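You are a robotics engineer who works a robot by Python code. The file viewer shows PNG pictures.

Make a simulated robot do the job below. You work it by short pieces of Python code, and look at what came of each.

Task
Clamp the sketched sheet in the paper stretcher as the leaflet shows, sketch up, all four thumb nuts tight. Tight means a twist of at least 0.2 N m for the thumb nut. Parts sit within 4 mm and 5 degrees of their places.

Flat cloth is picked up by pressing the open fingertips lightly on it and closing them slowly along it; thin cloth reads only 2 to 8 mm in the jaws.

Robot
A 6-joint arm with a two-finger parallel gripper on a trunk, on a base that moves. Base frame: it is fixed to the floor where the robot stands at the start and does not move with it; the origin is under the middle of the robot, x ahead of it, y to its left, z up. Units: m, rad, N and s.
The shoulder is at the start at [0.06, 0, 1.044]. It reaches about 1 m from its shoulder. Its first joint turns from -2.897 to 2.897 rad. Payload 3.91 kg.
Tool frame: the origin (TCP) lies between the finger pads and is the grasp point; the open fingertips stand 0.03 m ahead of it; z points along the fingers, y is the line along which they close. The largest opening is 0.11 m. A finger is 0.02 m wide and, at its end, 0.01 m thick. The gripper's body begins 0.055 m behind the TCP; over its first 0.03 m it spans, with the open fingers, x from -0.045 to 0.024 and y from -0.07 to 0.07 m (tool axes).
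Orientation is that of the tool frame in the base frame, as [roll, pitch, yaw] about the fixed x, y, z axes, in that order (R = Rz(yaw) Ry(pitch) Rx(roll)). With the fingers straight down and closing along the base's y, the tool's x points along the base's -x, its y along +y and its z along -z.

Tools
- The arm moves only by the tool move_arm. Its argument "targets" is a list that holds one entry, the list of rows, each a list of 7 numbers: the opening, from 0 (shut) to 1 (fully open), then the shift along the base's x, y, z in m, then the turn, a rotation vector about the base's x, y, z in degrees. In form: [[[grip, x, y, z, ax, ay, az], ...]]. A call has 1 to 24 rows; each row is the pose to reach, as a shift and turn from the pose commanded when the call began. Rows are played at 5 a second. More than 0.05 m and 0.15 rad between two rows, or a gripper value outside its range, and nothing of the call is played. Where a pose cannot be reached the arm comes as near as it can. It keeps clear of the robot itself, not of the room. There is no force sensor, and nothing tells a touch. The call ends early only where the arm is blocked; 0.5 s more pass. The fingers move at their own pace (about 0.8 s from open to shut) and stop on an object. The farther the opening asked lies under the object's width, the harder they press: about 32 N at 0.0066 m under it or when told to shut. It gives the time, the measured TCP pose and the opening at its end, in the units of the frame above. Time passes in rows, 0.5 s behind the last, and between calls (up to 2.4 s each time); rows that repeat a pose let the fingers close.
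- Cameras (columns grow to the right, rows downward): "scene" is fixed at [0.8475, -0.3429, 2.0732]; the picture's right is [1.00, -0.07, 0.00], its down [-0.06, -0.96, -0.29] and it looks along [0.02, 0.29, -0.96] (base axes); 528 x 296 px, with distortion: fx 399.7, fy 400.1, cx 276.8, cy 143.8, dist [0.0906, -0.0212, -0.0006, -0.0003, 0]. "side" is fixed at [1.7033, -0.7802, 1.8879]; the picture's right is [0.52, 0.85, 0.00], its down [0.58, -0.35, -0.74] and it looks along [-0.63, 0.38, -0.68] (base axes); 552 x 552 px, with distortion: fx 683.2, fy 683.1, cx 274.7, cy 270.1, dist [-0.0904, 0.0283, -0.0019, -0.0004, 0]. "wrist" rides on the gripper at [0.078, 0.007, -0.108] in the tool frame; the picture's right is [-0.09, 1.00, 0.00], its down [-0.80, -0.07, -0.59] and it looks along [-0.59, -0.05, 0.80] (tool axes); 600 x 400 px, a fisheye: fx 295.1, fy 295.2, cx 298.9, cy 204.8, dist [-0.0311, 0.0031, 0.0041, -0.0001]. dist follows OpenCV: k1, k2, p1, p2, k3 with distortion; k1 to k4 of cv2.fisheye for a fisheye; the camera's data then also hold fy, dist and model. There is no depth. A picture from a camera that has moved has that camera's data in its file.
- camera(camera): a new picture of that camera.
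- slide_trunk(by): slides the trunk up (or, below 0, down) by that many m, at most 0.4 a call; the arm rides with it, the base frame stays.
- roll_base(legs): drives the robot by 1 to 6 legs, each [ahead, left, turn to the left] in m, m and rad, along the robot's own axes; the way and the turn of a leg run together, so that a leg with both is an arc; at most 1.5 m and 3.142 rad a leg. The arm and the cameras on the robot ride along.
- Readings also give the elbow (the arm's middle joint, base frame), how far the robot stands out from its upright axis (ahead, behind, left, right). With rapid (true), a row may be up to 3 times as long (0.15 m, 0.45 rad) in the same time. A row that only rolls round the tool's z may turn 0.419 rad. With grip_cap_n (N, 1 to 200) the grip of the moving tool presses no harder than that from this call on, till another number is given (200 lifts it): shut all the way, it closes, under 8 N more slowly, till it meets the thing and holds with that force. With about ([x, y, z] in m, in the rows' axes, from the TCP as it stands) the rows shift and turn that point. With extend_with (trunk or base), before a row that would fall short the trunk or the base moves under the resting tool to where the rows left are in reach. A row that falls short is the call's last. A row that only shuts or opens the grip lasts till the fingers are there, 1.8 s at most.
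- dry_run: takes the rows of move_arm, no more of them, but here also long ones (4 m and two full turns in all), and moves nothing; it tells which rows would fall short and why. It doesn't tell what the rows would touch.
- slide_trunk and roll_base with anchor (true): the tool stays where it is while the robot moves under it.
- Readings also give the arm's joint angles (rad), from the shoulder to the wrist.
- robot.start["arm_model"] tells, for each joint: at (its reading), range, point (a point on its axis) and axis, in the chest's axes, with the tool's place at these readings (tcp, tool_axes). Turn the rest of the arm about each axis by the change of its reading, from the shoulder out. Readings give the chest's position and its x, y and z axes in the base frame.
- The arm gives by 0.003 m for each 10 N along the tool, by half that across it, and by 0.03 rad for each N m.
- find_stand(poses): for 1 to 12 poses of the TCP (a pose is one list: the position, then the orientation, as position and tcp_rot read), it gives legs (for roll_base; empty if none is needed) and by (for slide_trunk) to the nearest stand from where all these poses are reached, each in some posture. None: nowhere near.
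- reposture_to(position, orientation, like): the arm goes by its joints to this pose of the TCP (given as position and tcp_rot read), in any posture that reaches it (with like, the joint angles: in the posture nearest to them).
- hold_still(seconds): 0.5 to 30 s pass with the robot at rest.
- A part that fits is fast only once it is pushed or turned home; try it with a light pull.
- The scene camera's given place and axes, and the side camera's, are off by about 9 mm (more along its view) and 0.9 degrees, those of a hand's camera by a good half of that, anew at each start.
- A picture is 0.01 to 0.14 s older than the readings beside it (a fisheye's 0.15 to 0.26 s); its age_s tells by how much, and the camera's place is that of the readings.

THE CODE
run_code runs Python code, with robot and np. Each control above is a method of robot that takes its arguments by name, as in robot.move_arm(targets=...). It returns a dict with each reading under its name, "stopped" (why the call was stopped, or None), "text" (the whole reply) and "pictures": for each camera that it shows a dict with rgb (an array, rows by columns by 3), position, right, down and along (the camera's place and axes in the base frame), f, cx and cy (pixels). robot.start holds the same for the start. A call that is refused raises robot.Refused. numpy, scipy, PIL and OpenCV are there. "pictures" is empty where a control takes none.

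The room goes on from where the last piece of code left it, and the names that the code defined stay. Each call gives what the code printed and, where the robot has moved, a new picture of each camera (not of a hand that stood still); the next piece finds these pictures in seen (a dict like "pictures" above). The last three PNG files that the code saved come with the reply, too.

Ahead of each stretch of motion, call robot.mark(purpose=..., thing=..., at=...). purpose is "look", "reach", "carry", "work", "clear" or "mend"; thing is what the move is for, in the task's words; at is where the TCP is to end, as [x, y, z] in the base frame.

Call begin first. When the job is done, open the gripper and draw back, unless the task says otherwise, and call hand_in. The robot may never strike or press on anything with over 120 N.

Request:
begin()

```text
The code runs in /workdir/runs/start0.
time: 0.0
position: [0.2286, -0.4165, 1.1339]
tcp_rot: [3.141, -0.001, -3.142]
grip_width: 0.1101
joint angles: [1.04, 0.354, 0.0, 1.433, 0.0, 1.354, -1.04]
elbow: [0.1129, -0.0897, 1.4639]
trunk travel left (down, up): [-0.459, 0.081]
robot x, y, heading: [0.0011, -0.0, 0.0]
stands out: [0.335, 0.28, 0.28, 0.487]
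chest position: [0.0001, -0.0015, 1.0435]
chest axes: [[1.0, 0.0, -0.0001], [0.0, 1.0, 0.0012], [0.0001, -0.0012, 1.0]]
at 0 s; pictures: scene, wrist, side
```

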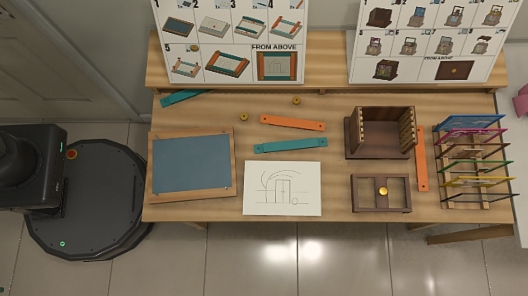

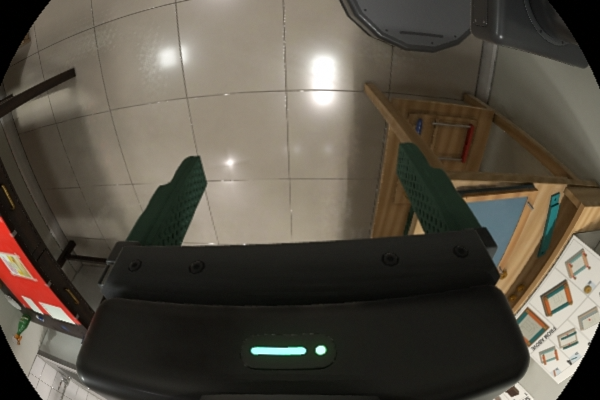

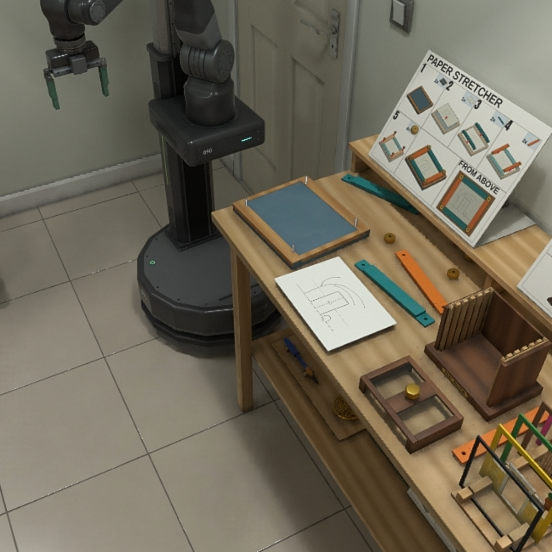

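```python
from PIL import Image
import cv2
print(robot.start.keys())
P=robot.start['pictures']
for k,v in P.items():
    print(k,{a:(b if a!='rgb' else b.shape) for a,b in v.items()})
print(robot.start['arm_model'])
def crop(im,box,s,name):
    x0,y0,x1,y1=box
    c=cv2.resize(np.ascontiguousarray(im[y0:y1,x0:x1]),None,fx=s,fy=s,interpolation=cv2.INTER_CUBIC)
    Image.fromarray(c).save(name)
crop(P['side']['rgb'],(360,40,552,260),5,'a.png')
crop(P['scene']['rgb'],(135,0,345,230),5,'b.png')
crop(P['side']['rgb'],(210,150,480,370),4,'c.png')
```

```text
dict_keys(['stopped', 'text', 'time', 'position', 'tcp_rot', 'grip_width', 'joint angles', 'elbow', 'trunk travel left (down, up)', 'robot x, y, heading', 'stands out', 'chest position', 'chest axes', 'pictures', 'arm_model'])
scene {'position': array([ 0.8475, -0.3429,  2.0732]), 'right': array([ 0.9977, -0.0673,  0.    ]), 'down': array([-0.0644, -0.9556, -0.2874]), 'along': array([ 0.0193,  0.2867, -0.9578]), 'f': 399.7, 'cx': 276.8, 'cy': 143.8, 'fy': 400.1, 'dist': array([ 0.0906, -0.0212, -0.0006, -0.0003,  0.    ]), 'model': 'radial', 'age_s': 0.032, 'rgb': (296, 528, 3)}
wrist {'position': array([ 0.151 , -0.408 ,  1.2419]), 'right': array([0.0896, 0.996 , 0.0012]), 'down': array([ 0.8013, -0.0728,  0.5939]), 'along': array([ 0.5916, -0.0521, -0.8046]), 'f': 295.1, 'cx': 298.9, 'cy': 204.8, 'fy': 295.2, 'dist': array([-0.0311,  0.0031,  0.0041, -0.0001]), 'model': 'fisheye', 'age_s': 0.179, 'rgb': (400, 600, 3)}
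side {'position': array([ 1.7033, -0.7802,  1.8879]), 'right': array([0.5207, 0.8538, 0.    ]), 'down': array([ 0.5773, -0.3521, -0.7367]), 'along': array([-0.629 ,  0.3836, -0.6762]), 'f': 683.2, 'cx': 274.7, 'cy': 270.1, 'fy': 683.1, 'dist': array([-0.0904,  0.0283, -0.0019, -0.0004,  0.    ]), 'model': 'radial', 'age_s': 0.024, 'rgb': (552, 552, 3)}
{'at': [1.04039, 0.35413, 0.0, 1.43257, 0.0, 1.3549, -1.04039], 'range': [[-2.86234, 2.86234], [-1.46608, 2.05949], [0.0, 0.0], [0.03491, 2.6529], [-2.86234, 2.86234], [-2.00713, 2.00713], [-3.00197, 3.00197]], 'point': [[0.0599, 0.001, -0.1799], [0.0599, 0.0012, 0.0001], [0.0825, -0.0372, 0.1212], [0.1116, -0.0865, 0.4209], [0.1631, -0.1744, 0.3475], [0.2279, -0.4136, 0.2953], [0.2279, -0.4137, 0.2253]], 'axis': [[0.0001, -0.0012, -1.0], [0.8626, 0.5058, -0.0005], [0.0, 0.0, 0.0], [0.8626, 0.5058, -0.0005], [0.4941, -0.8428, -0.2133], [0.8626, 0.5059, -0.0006], [0.0, -0.0012, -1.0]], 'slides': [False, False, False, False, False, False, False], 'tcp': [0.2279, -0.4139, 0.0903], 'tool_axes': [[-1.0, 0.0001, 0.0], [0.0001, 1.0, -0.0012], [0.0, -0.0012, -1.0]]}
at 0 s; pictures: a.png, b.png, c.png
```

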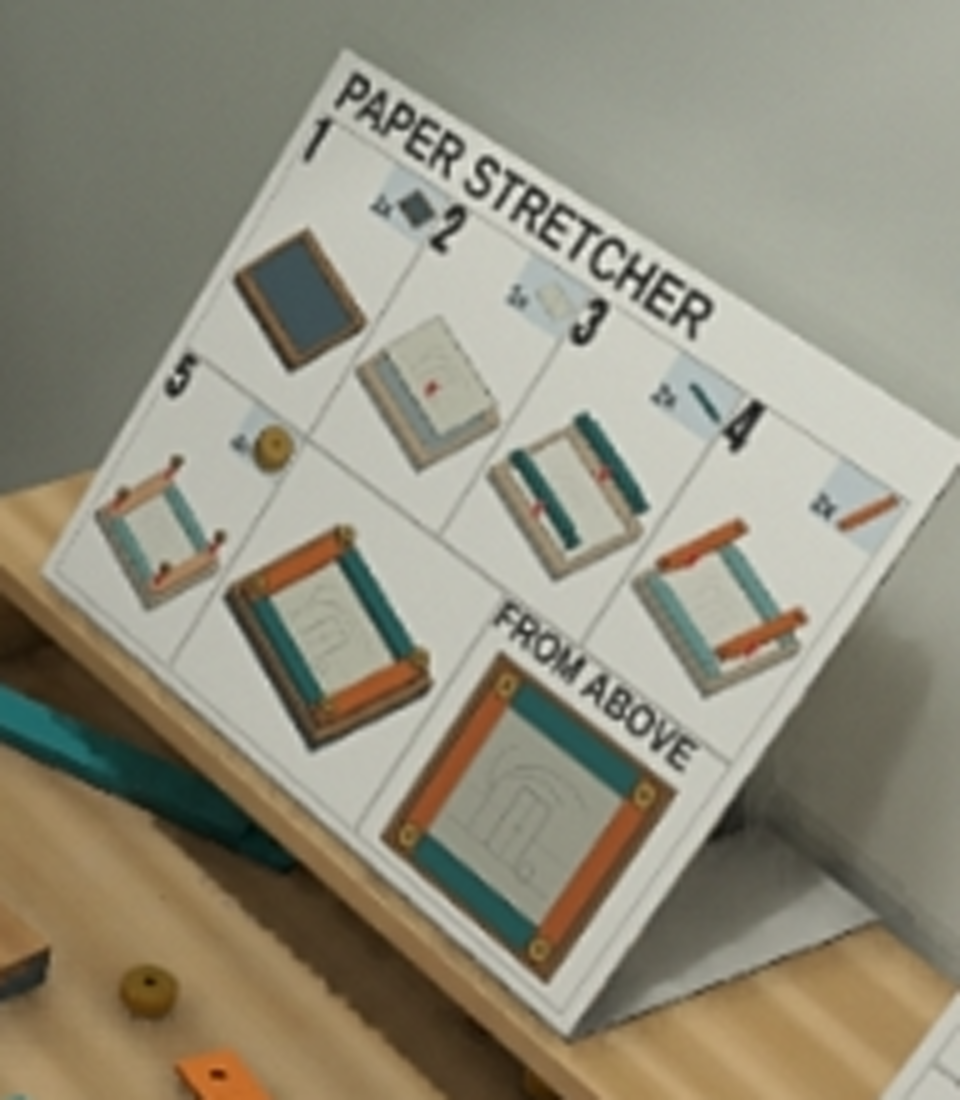

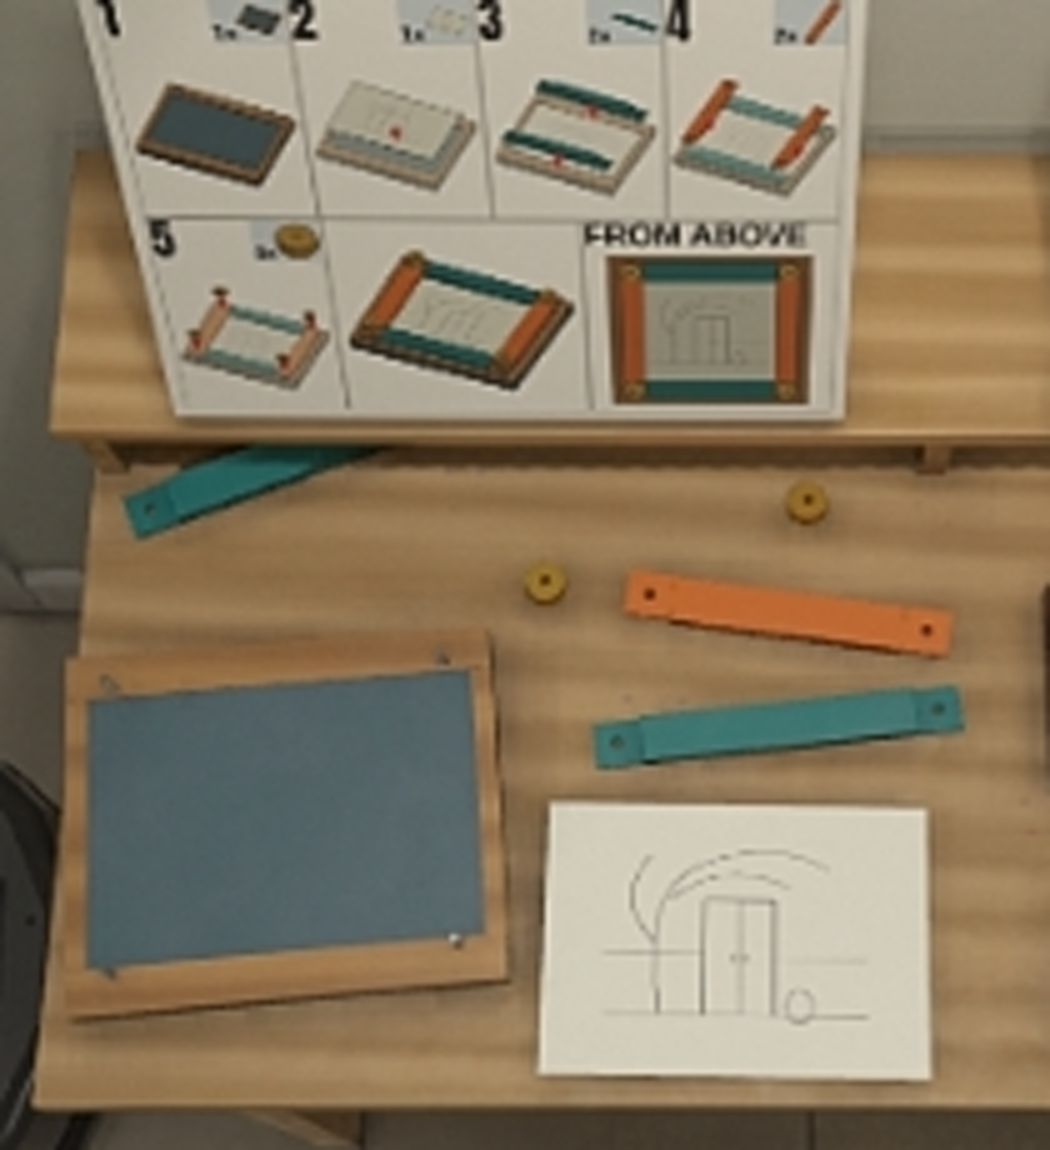

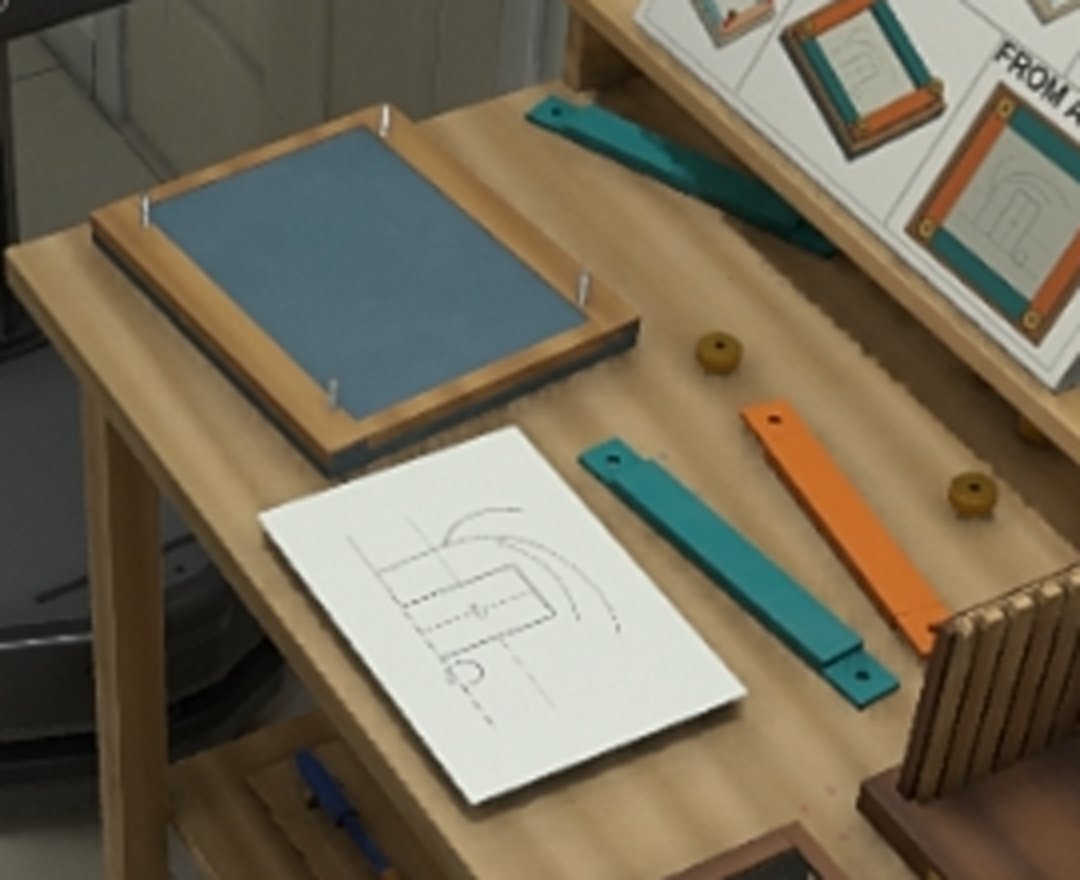

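```python
def grab(cam,n=8):
    ims=[]
    for i in range(n):
        r=robot.camera(camera=cam)
        p=r['pictures'][cam]; ims.append(p['rgb'].astype(np.float32))
    q=dict(p); q['rgb']=np.clip(np.mean(ims,0)+0.5,0,255).astype(np.uint8); q['frgb']=np.mean(ims,0)
    return q
S0=grab('scene'); D0=grab('side'); W0=grab('wrist',4)
r=robot.camera(camera='side'); print(r['text'])
def crop(im,box,s,name,g=1.0):
    x0,y0,x1,y1=box
    a=np.ascontiguousarray(im[y0:y1,x0:x1]).astype(np.float32)
    a=255*(np.clip(a,0,255)/255)**g
    c=cv2.resize(a,None,fx=s,fy=s,interpolation=cv2.INTER_CUBIC)
    Image.fromarray(np.clip(c,0,255).astype(np.uint8)).save(name)
crop(S0['rgb'],(320,0,528,260),5,'a.png',0.8)
crop(D0['rgb'],(330,200,552,552),3,'b.png',0.7)
crop(W0['rgb'],(400,120,600,380),4,'c.png',0.6)
```

```text
taken
at 0 s; pictures: a.png, b.png, c.png
```

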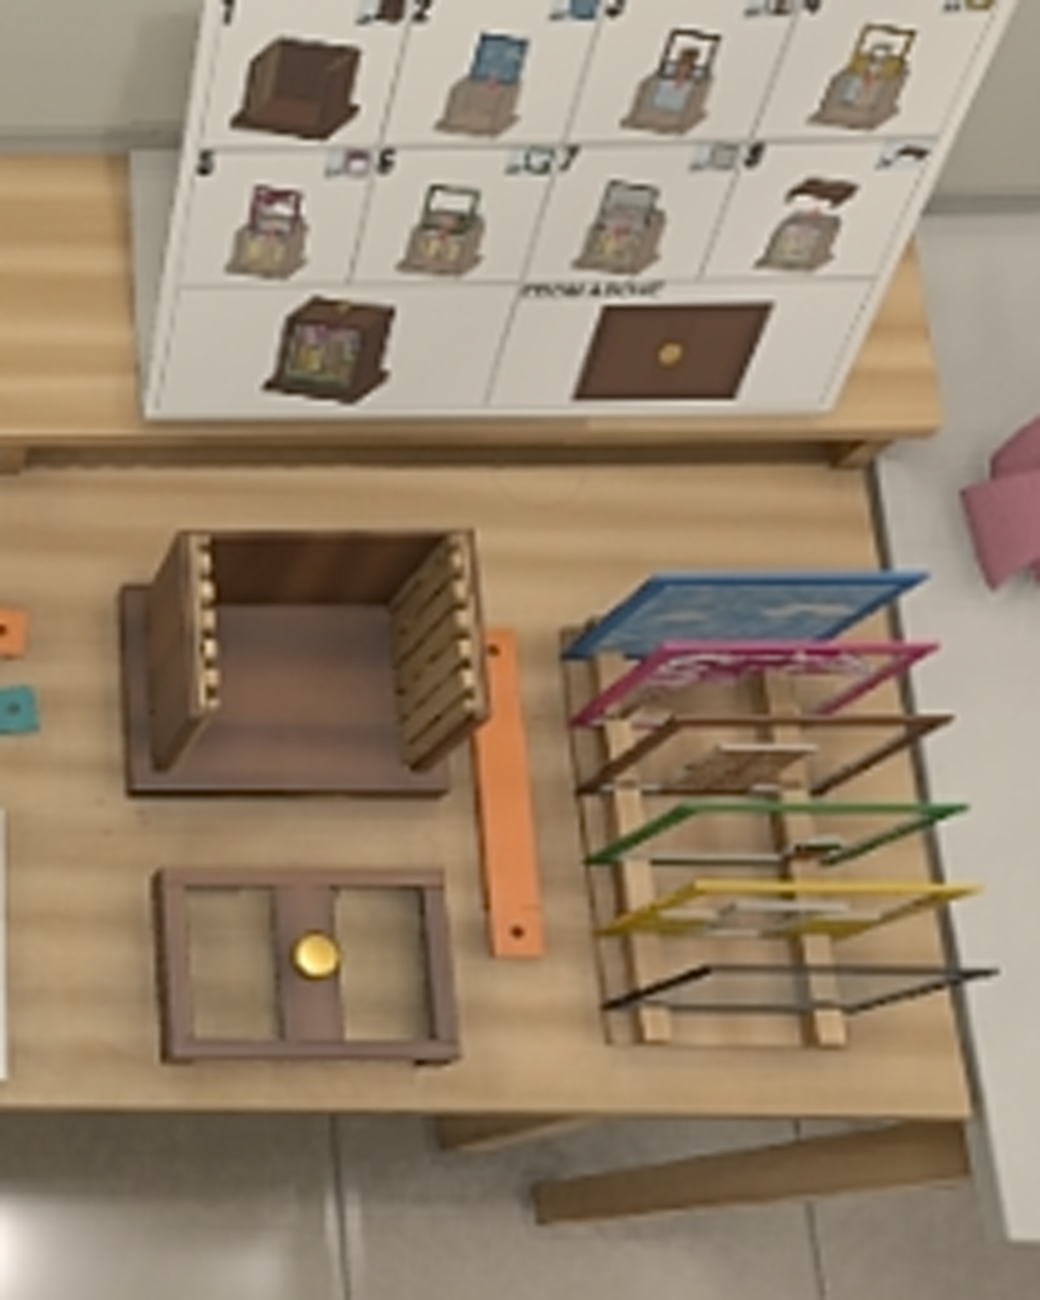

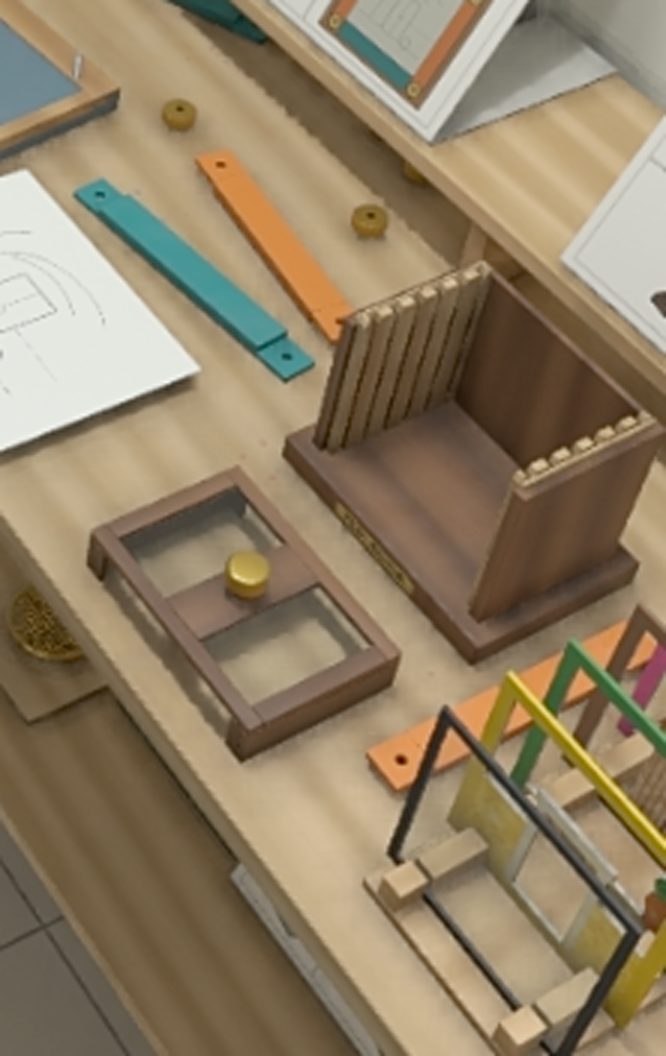

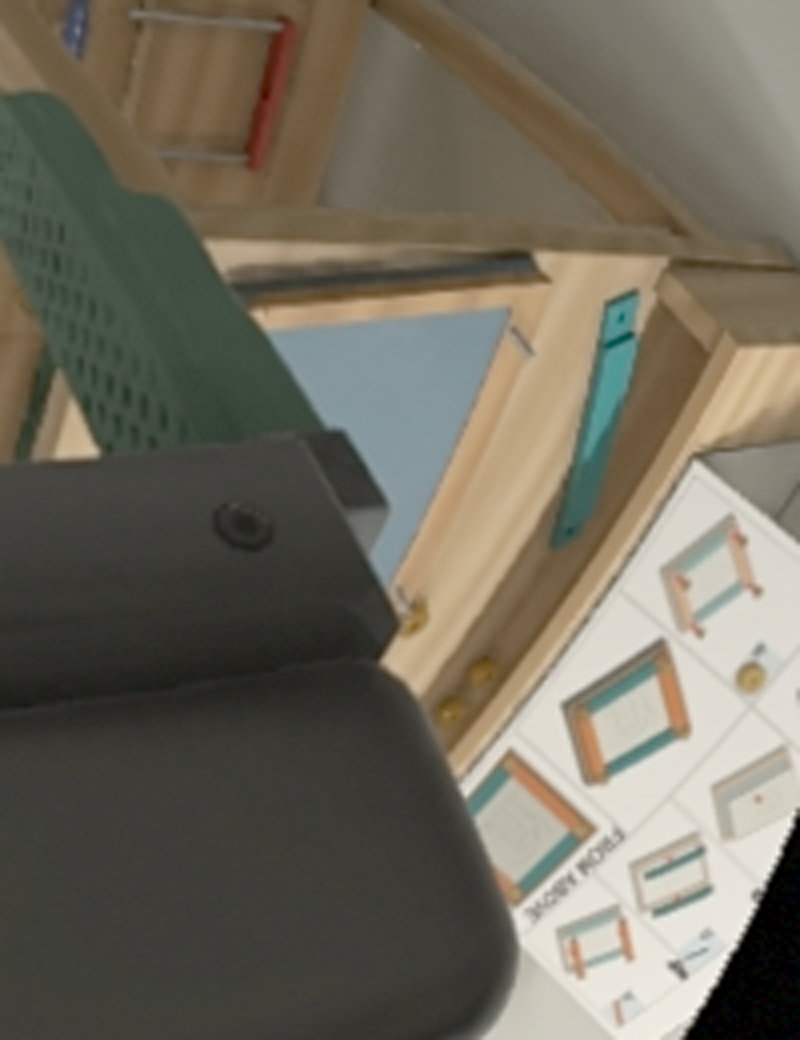

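```python
from scipy.spatial.transform import Rotation as Rot
from scipy.optimize import least_squares
def Kmat(c): return np.array([[c['f'],0,c['cx']],[0,c['fy'],c['cy']],[0,0,1.]])
def Rcam(c):
    R=np.array([c['right'],c['down'],c['along']],float)
    u,s,vt=np.linalg.svd(R); return u@vt
def proj(c,X):
    X=np.atleast_2d(np.asarray(X,float))
    Y=(X-c['position'])@Rcam(c).T
    if c['model']=='fisheye':
        r=np.hypot(Y[:,0],Y[:,1])+1e-12; th=np.arctan2(r,Y[:,2]); k=c['dist']
        td=th*(1+k[0]*th**2+k[1]*th**4+k[2]*th**6+k[3]*th**8)
        return np.c_[c['f']*td*Y[:,0]/r+c['cx'],c['fy']*td*Y[:,1]/r+c['cy']]
    return cv2.projectPoints(Y.reshape(-1,1,3),np.zeros(3),np.zeros(3),Kmat(c),np.array(c['dist'],float))[0].reshape(-1,2)
def ray(c,uv):
    uv=np.atleast_2d(np.asarray(uv,float))
    if c['model']=='fisheye':
        x=(uv[:,0]-c['cx'])/c['f']; y=(uv[:,1]-c['cy'])/c['fy']; td=np.hypot(x,y)+1e-12; th=td.copy(); k=c['dist']
        for i in range(15): th=td/(1+k[0]*th**2+k[1]*th**4+k[2]*th**6+k[3]*th**8)
        d=np.c_[np.sin(th)*x/td,np.sin(th)*y/td,np.cos(th)]
    else:
        n=cv2.undistortPoints(uv.reshape(-1,1,2),Kmat(c),np.array(c['dist'],float)).reshape(-1,2)
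        d=np.c_[n,np.ones(len(n))]; d/=np.linalg.norm(d,axis=1)[:,None]
    return d@Rcam(c)
def onz(c,uv,z):
    d=ray(c,uv); t=(z-c['position'][2])/d[:,2]
    return c['position']+d*t[:,None]
def tri(obs):
    A=np.zeros((3,3));b=np.zeros(3)
    for c,uv in obs:
        d=ray(c,uv)[0]; M=np.eye(3)-np.outer(d,d); A+=M; b+=M@c['position']
    X=np.linalg.solve(A,b)
    return X,[np.round(proj(c,X)[0]-uv,1) for c,uv in obs]
def zoom(c,box,s,name,g=1.0,pts=None,step=10):
    im=c.get('frgb',c['rgb'])
    x0,y0,x1,y1=box
    a=np.ascontiguousarray(im[y0:y1,x0:x1]).astype(np.float32)
    a=255*(np.clip(a,0,255)/255)**g
    o=np.clip(cv2.resize(a,None,fx=s,fy=s,interpolation=cv2.INTER_CUBIC),0,255).astype(np.uint8)
    for x in range((x0//step+1)*step,x1,step):
        X=int((x-x0+0.5)*s); cv2.line(o,(X,0),(X,8),(255,0,0),1); cv2.putText(o,str(x),(X-12,20),0,0.38,(255,0,0),1)
    for y in range((y0//step+1)*step,y1,step):
        Y=int((y-y0+0.5)*s); cv2.line(o,(0,Y),(8,Y),(255,0,0),1); cv2.putText(o,str(y),(10,Y+4),0,0.38,(255,0,0),1)
    if pts is not None:
        for p in np.atleast_2d(pts):
            cv2.drawMarker(o,(int(round((p[0]-x0+0.5)*s-.5)),int(round((p[1]-y0+0.5)*s-.5))),(255,0,255),cv2.MARKER_CROSS,9,1)
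    Image.fromarray(o).save(name)
def uz(box,s,pts):
    return (np.array(pts,float)+0.5)/s-0.5+np.array(box[:2])
# from the first crops
sb=((135,0),5); sd=((210,150),4)
pairs={'sheet_BL':((551,802),(515,426)),'sheet_BR':((928,808),(747,694)),'sheet_FR':((932,1079),(474,803)),'sheet_FL':((538,1074),(259,516)),
'nutA':((545,580),(720,345)),'nutB':((807,499),(975,487)),
'or1_L':((650,594),(773,419)),'teal1_L':((617,742),(614,460)),'teal1_R':((938,709),(863,675)),'teal2_L':((150,508),(555,112)),
'brd_BR':((488,631),(640,319)),'brd_FR':((508,979),(330,458)),'brd_FL':((68,1016),(91,217)),'brd_BL':((66,659),(386,103)),
'desk_FL':((33,1104),(6,250)),
'stud_FR_top':((455,938),(334,382)),'stud_BR_top':((440,653),(586,274)),'stud_BL_top':((104,680),(386,107)),'stud_FL_top':((101,968),(145,198))}
T={}
for k,(a,b) in pairs.items():
    X,e=tri([(S0,uz(*sb,a)),(D0,uz(*sd,b))]); T[k]=X; print(k,np.round(X,4),e)
zoom(D0,(220,160,400,280),6,'a.png')
zoom(D0,(260,240,460,365),5,'b.png')
zoom(S0,(140,80,250,210),9,'c.png')
```

```text
sheet_BL [ 0.764  -0.0258  0.8371] [array([-0.9,  1.9]), array([ 2.8, -0.5])]
sheet_BR [ 1.003  -0.0459  0.8384] [array([-0.8,  1.8]), array([ 3. , -0.6])]
sheet_FR [ 0.9895 -0.2135  0.8385] [array([-0.6,  1.3]), array([ 2.1, -0.3])]
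sheet_FL [ 0.7496 -0.1942  0.8351] [array([-0.6,  1.4]), array([ 2. , -0.2])]
nutA [0.7665 0.1249 0.8358] [array([-0.9,  2. ]), array([ 2.9, -0.7])]
nutB [0.9433 0.1705 0.8364] [array([-0.9,  1.9]), array([ 3. , -0.9])]
or1_L [0.8348 0.111  0.8339] [array([-0.9,  2.1]), array([ 3.1, -0.8])]
teal1_L [0.8077 0.0145 0.8253] [array([-0.8,  1.9]), array([ 2.8, -0.6])]
teal1_R [1.0176 0.0228 0.828 ] [array([-0.8,  1.6]), array([ 2.6, -0.6])]
teal2_L [0.5054 0.1947 0.8259] [array([-1.1,  2.5]), array([ 3.3, -0.8])]
brd_BR [0.7292 0.0901 0.8443] [array([-0.8,  1.6]), array([ 2.4, -0.5])]
brd_FR [ 0.7335 -0.136   0.8395] [array([-0.7,  1.5]), array([ 2.2, -0.3])]
brd_FL [ 0.4651 -0.1419  0.8412] [array([-1.2,  2.3]), array([ 3. , -0.2])]
brd_BL [0.4583 0.0869 0.8431] [array([-1.1,  2.3]), array([ 3. , -0.5])]
desk_FL [ 0.438  -0.1901  0.8162] [array([-1.2,  2.4]), array([ 3. , -0.1])]
stud_FR_top [ 0.7042 -0.1141  0.8659] [array([-0.8,  1.8]), array([ 2.6, -0.3])]
stud_BR_top [0.7005 0.0685 0.8684] [array([-0.8,  1.8]), array([ 2.5, -0.5])]
stud_BL_top [0.4897 0.0641 0.8665] [array([-1. ,  2.1]), array([ 2.7, -0.5])]
stud_FL_top [ 0.4908 -0.1173  0.863 ] [array([-1.1,  2.1]), array([ 2.7, -0.2])]
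at 0 s; pictures: a.png, b.png, c.png
```

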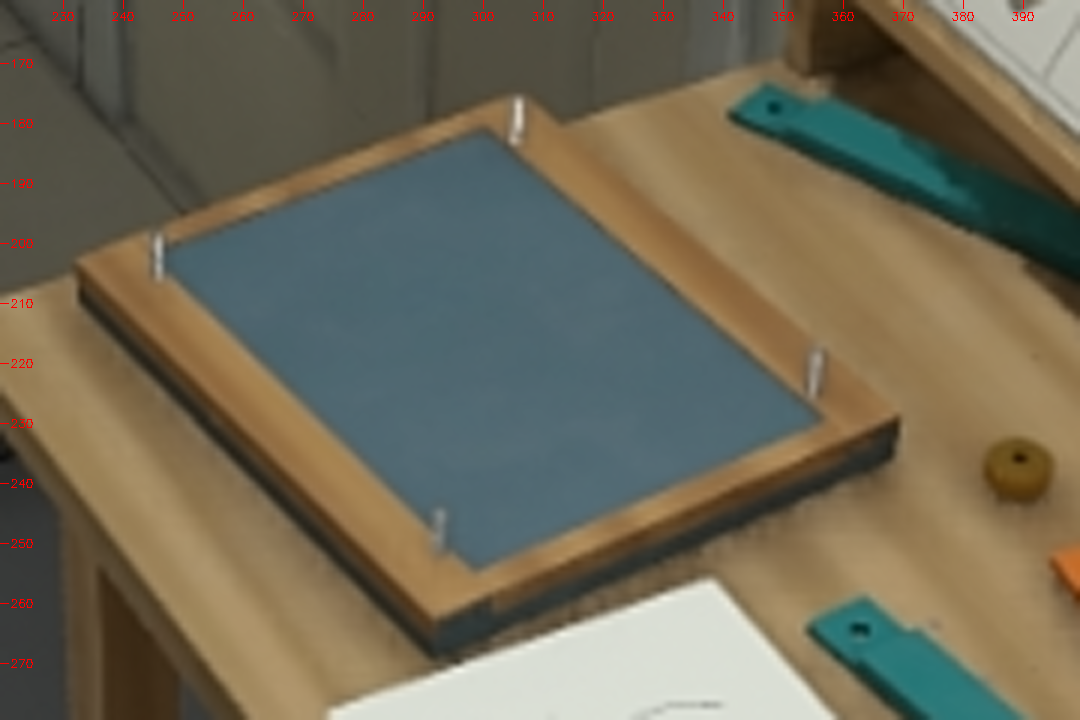

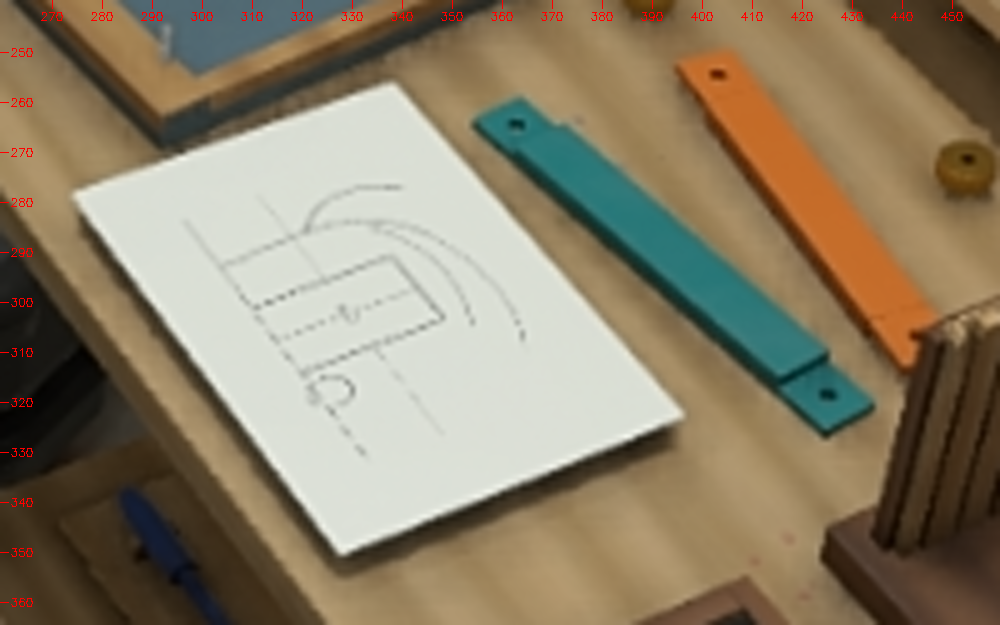

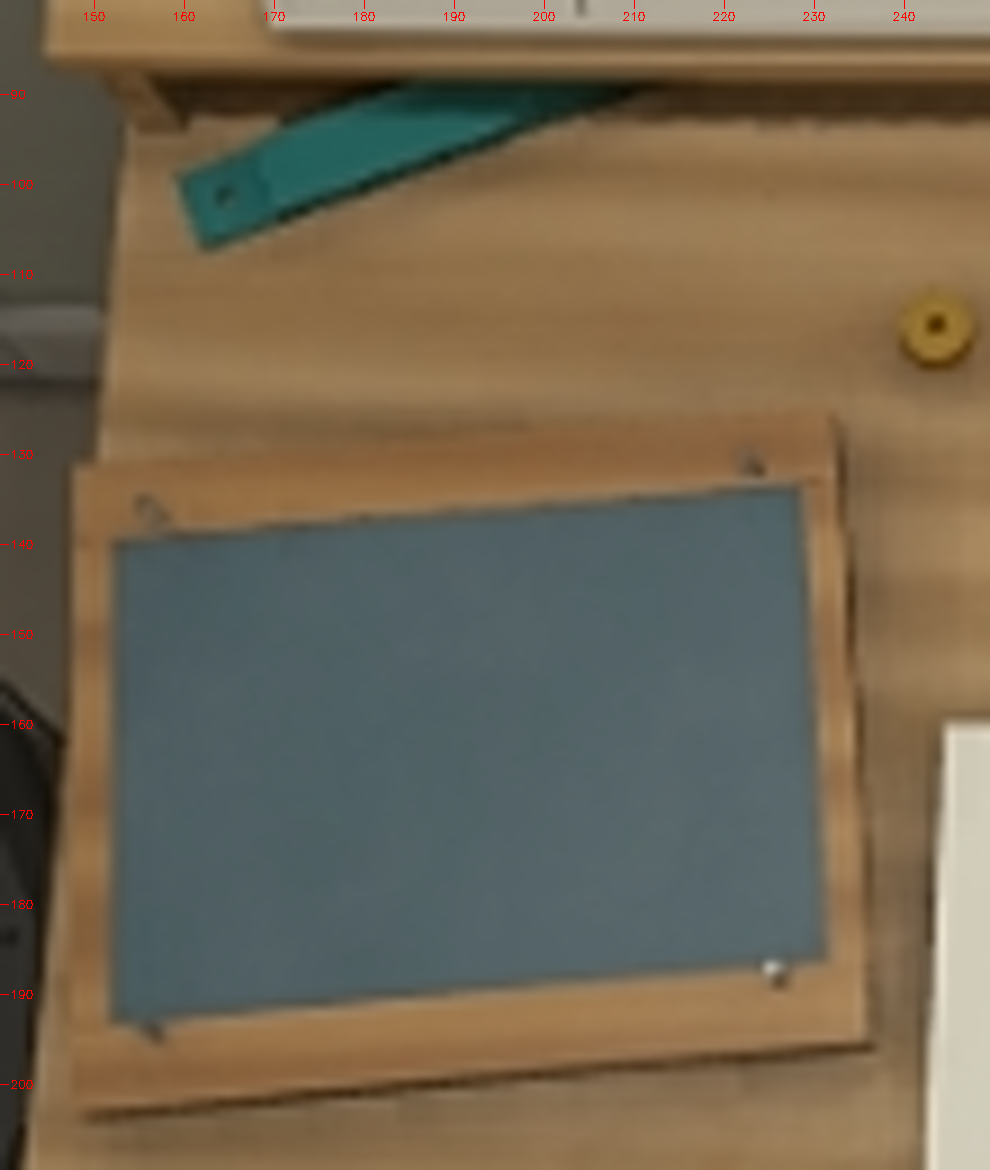

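```python
zoom(D0,(30,0,130,120),9,'a.png',0.7)
zoom(D0,(330,120,552,320),5,'b.png',0.6)
zoom(W0,(480,170,590,330),7,'c.png',0.6)
```

```text
at 0 s; pictures: a.png, b.png, c.png
```

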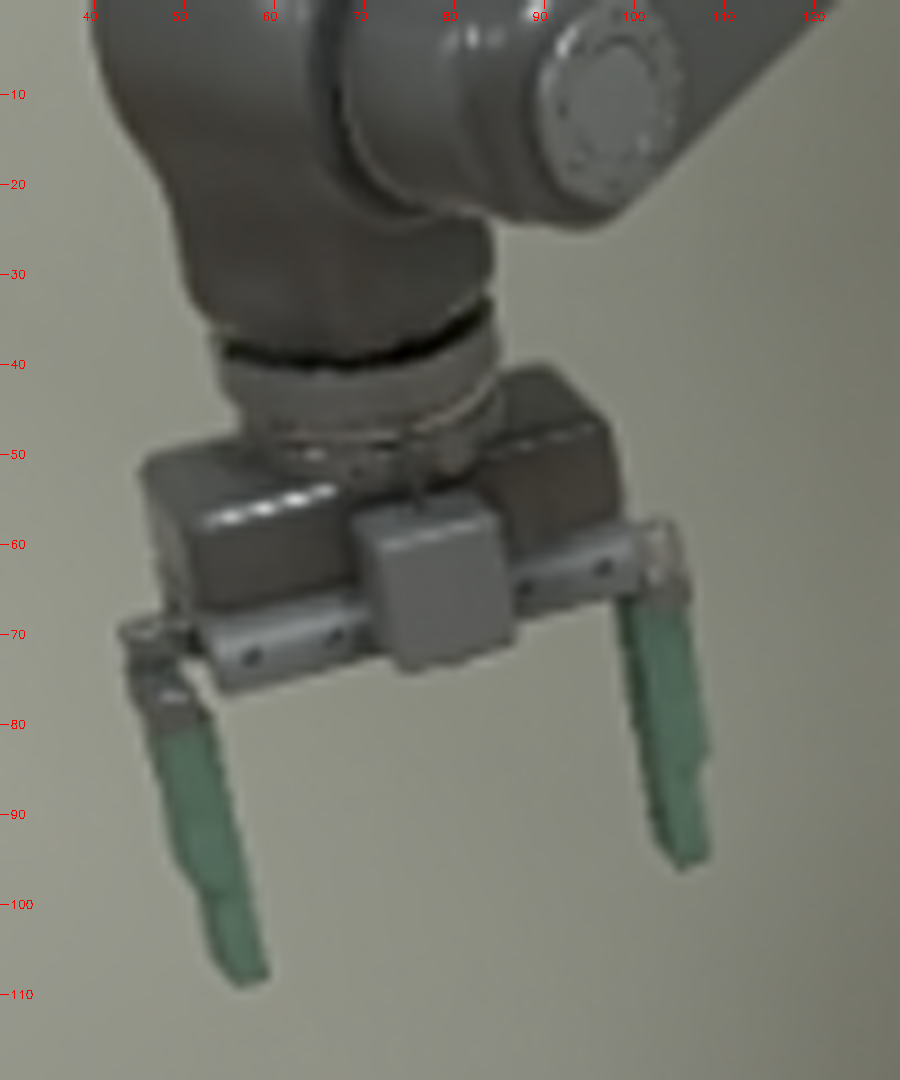

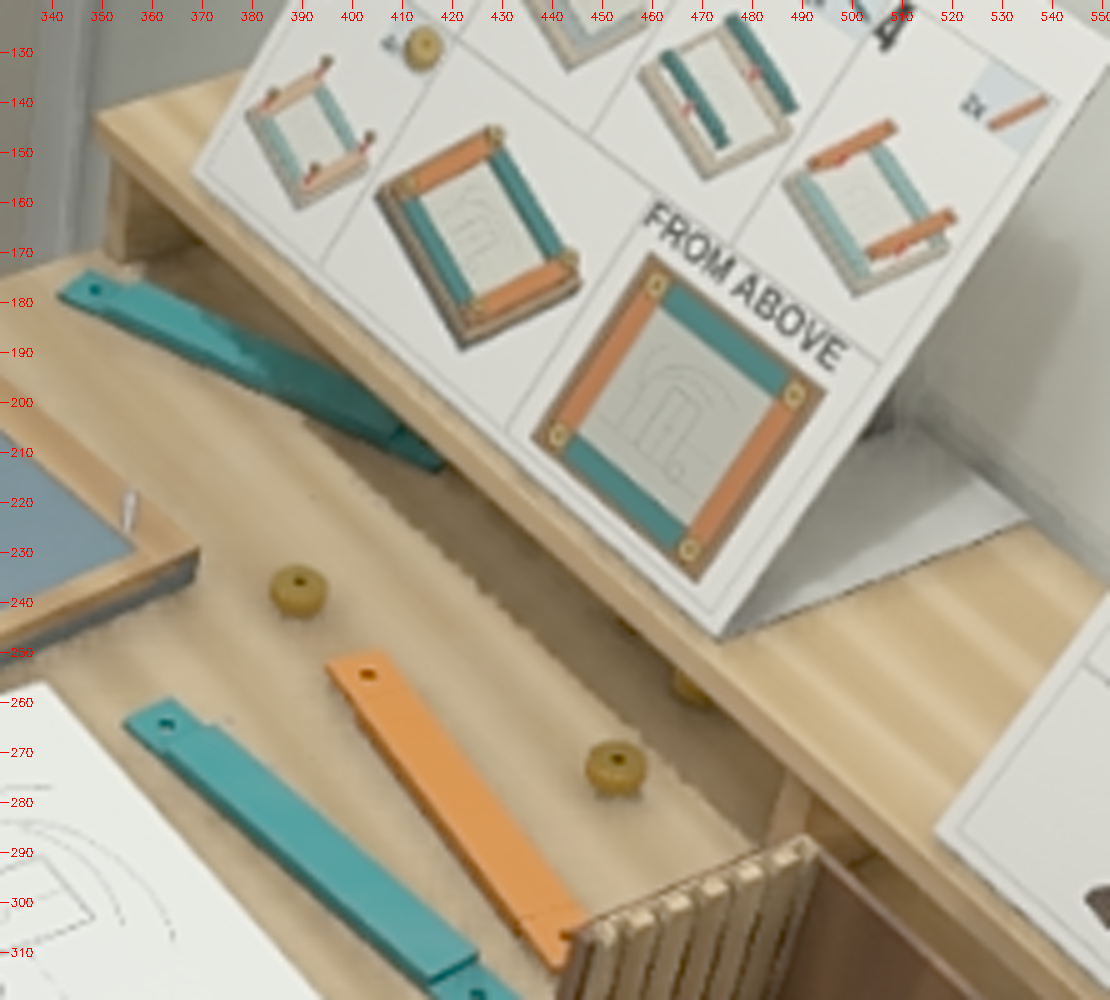

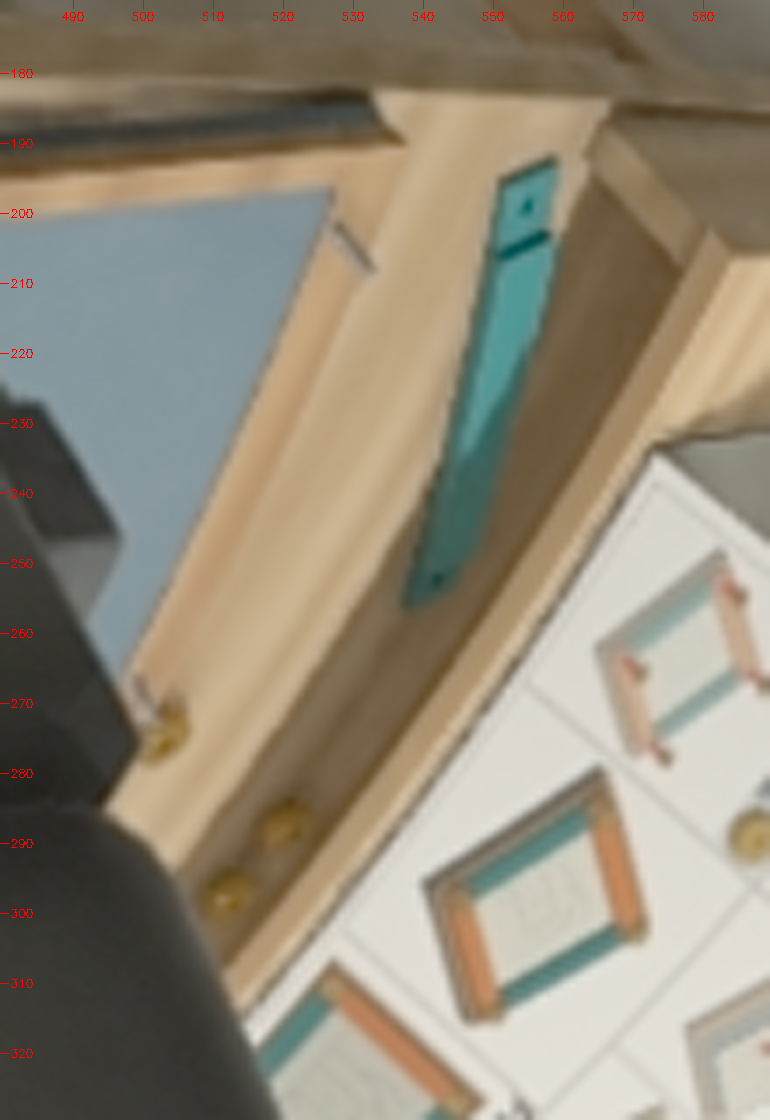

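```python
print('shelf FL top',tri([(S0,np.array([144.8,85.3])),(D0,np.array([349.2,143.2])),(W0,np.array([583.5,205.5]))]))
print('shelf FL top',tri([(S0,np.array([144.8,85.3])),(D0,np.array([349.2,143.2]))]))
print('leaflet BL',tri([(S0,np.array([170,82.7])),(D0,np.array([368,154.5]))]))
print('leaflet BR',tri([(S0,np.array([303.5,83.2])),(D0,np.array([473.5,247.3]))]))
print('leaflet TL', onz(D0,[428.5,49.5],1.15))
print('nutC',tri([(D0,np.array([468.8,256])),(W0,np.array([512,297]))]))
print('nutD',tri([(D0,np.array([459,243])),(W0,np.array([520,287]))]))
print('nutC',onz(D0,[468.8,256],0.828),onz(W0,[[512,297],[520,287],[502.5,275]],0.83))
print('teal2',onz(D0,[[348.4,177.3],[417,213]],0.824),onz(W0,[[554.7,199],[542,252.3]],0.824))
print('desk front', onz(S0,[[141.2,220.3],[300,221.3],[514,222.7]],0.817))
print('orange2',onz(S0,[[418.2,129.7],[423,186]],0.829))
print('box',onz(S0,[[345,158.5],[409,158.5]],0.82),'rack',onz(S0,[[432,126],[441,208]],0.825))
print('box top',tri([(S0,np.array([414,106])),(D0,np.array([551,340]))]),tri([(S0,np.array([356,106])),(D0,np.array([490.5,287.5]))]))
print('rack top',tri([(S0,np.array([460.5,193])),(D0,np.array([478,435]))]))
print('fingertips',proj(D0,[[0.2286,-0.4165-0.06,1.1039],[0.2286,-0.4165+0.06,1.1039]]))
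print('fingertips',proj(W0,[[0.2286-0.01,-0.4165-0.055,1.1039],[0.2286-0.01,-0.4165+0.055,1.1039],[0.2286+0.01,-0.4165-0.055,1.1039],[0.2286+0.01,-0.4165+0.055,1.1039]]))
zoom(W0,(100,130,300,290),5,'a.png',0.6)
zoom(W0,(340,130,540,290),5,'b.png',0.6)
zoom(D0,(120,0,290,200),5,'c.png',0.6)
```

```text
shelf FL top (array([0.46387368, 0.2196224 , 0.90086228]), [array([-1.2,  2.7]), array([2.9, 0.3]), array([1.1, 0.4])])
shelf FL top (array([0.46571291, 0.21826135, 0.90551608]), [array([-1.1,  2.4]), array([ 3.1, -0.8])])
leaflet BL (array([0.5462271 , 0.21866896, 0.91437088]), [array([-1. ,  2.3]), array([ 3. , -0.8])])
leaflet BR (array([0.96508512, 0.19070649, 0.91604025]), [array([-0.9,  1.9]), array([ 2.9, -0.9])])
leaflet TL [[0.51909423 0.39461795 1.15      ]]
nutC (array([0.90982392, 0.24379388, 0.819856  ]), [array([-0.4,  0.6]), array([0.4, 0.2])])
nutD (array([0.86150459, 0.25642058, 0.81853089]), [array([-0.6,  1. ]), array([0.7, 0.3])])
nutC [[0.91463345 0.23840995 0.828     ]] [[0.88952913 0.22500013 0.83      ]
 [0.8391474  0.2332916  0.83      ]
 [0.74818955 0.11025004 0.83      ]]
teal2 [[0.50026429 0.18745315 0.824     ]
 [0.7189904  0.24442068 0.824     ]] [[0.49717844 0.1872407  0.824     ]
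 [0.69200165 0.250145   0.824     ]]
desk front [[ 0.44165652 -0.18305419  0.817     ]
 [ 0.92759856 -0.22099736  0.817     ]
 [ 1.56923931 -0.26254804  0.817     ]]
orange2 [[ 1.33427608  0.04623222  0.829     ]
 [ 1.31762601 -0.13791152  0.829     ]]
box [[ 1.08921177 -0.03198363  0.82      ]
 [ 1.29264188 -0.04543214  0.82      ]] rack [[ 1.38190684  0.05700421  0.825     ]
 [ 1.36091322 -0.20793502  0.825     ]]
box top (array([1.2744546 , 0.06999201, 0.97530232]), [array([-0.7,  1.2]), array([ 2.1, -0.7])]) (array([1.10926812, 0.08502795, 0.96426596]), [array([-0.8,  1.6]), array([ 2.6, -0.8])])
rack top (array([ 1.35442506, -0.18992262,  0.98052167]), [array([-0.4,  0.8]), array([ 1.5, -0.3])])
fingertips [[ 56.7667296  106.80640952]
 [105.16253268  93.42626329]]
fingertips [[195.04246869 162.84514599]
 [396.83560909 146.28631284]
 [204.01739837 192.6050114 ]
 [394.10077638 178.07752484]]
at 0 s; pictures: a.png, b.png, c.png
```

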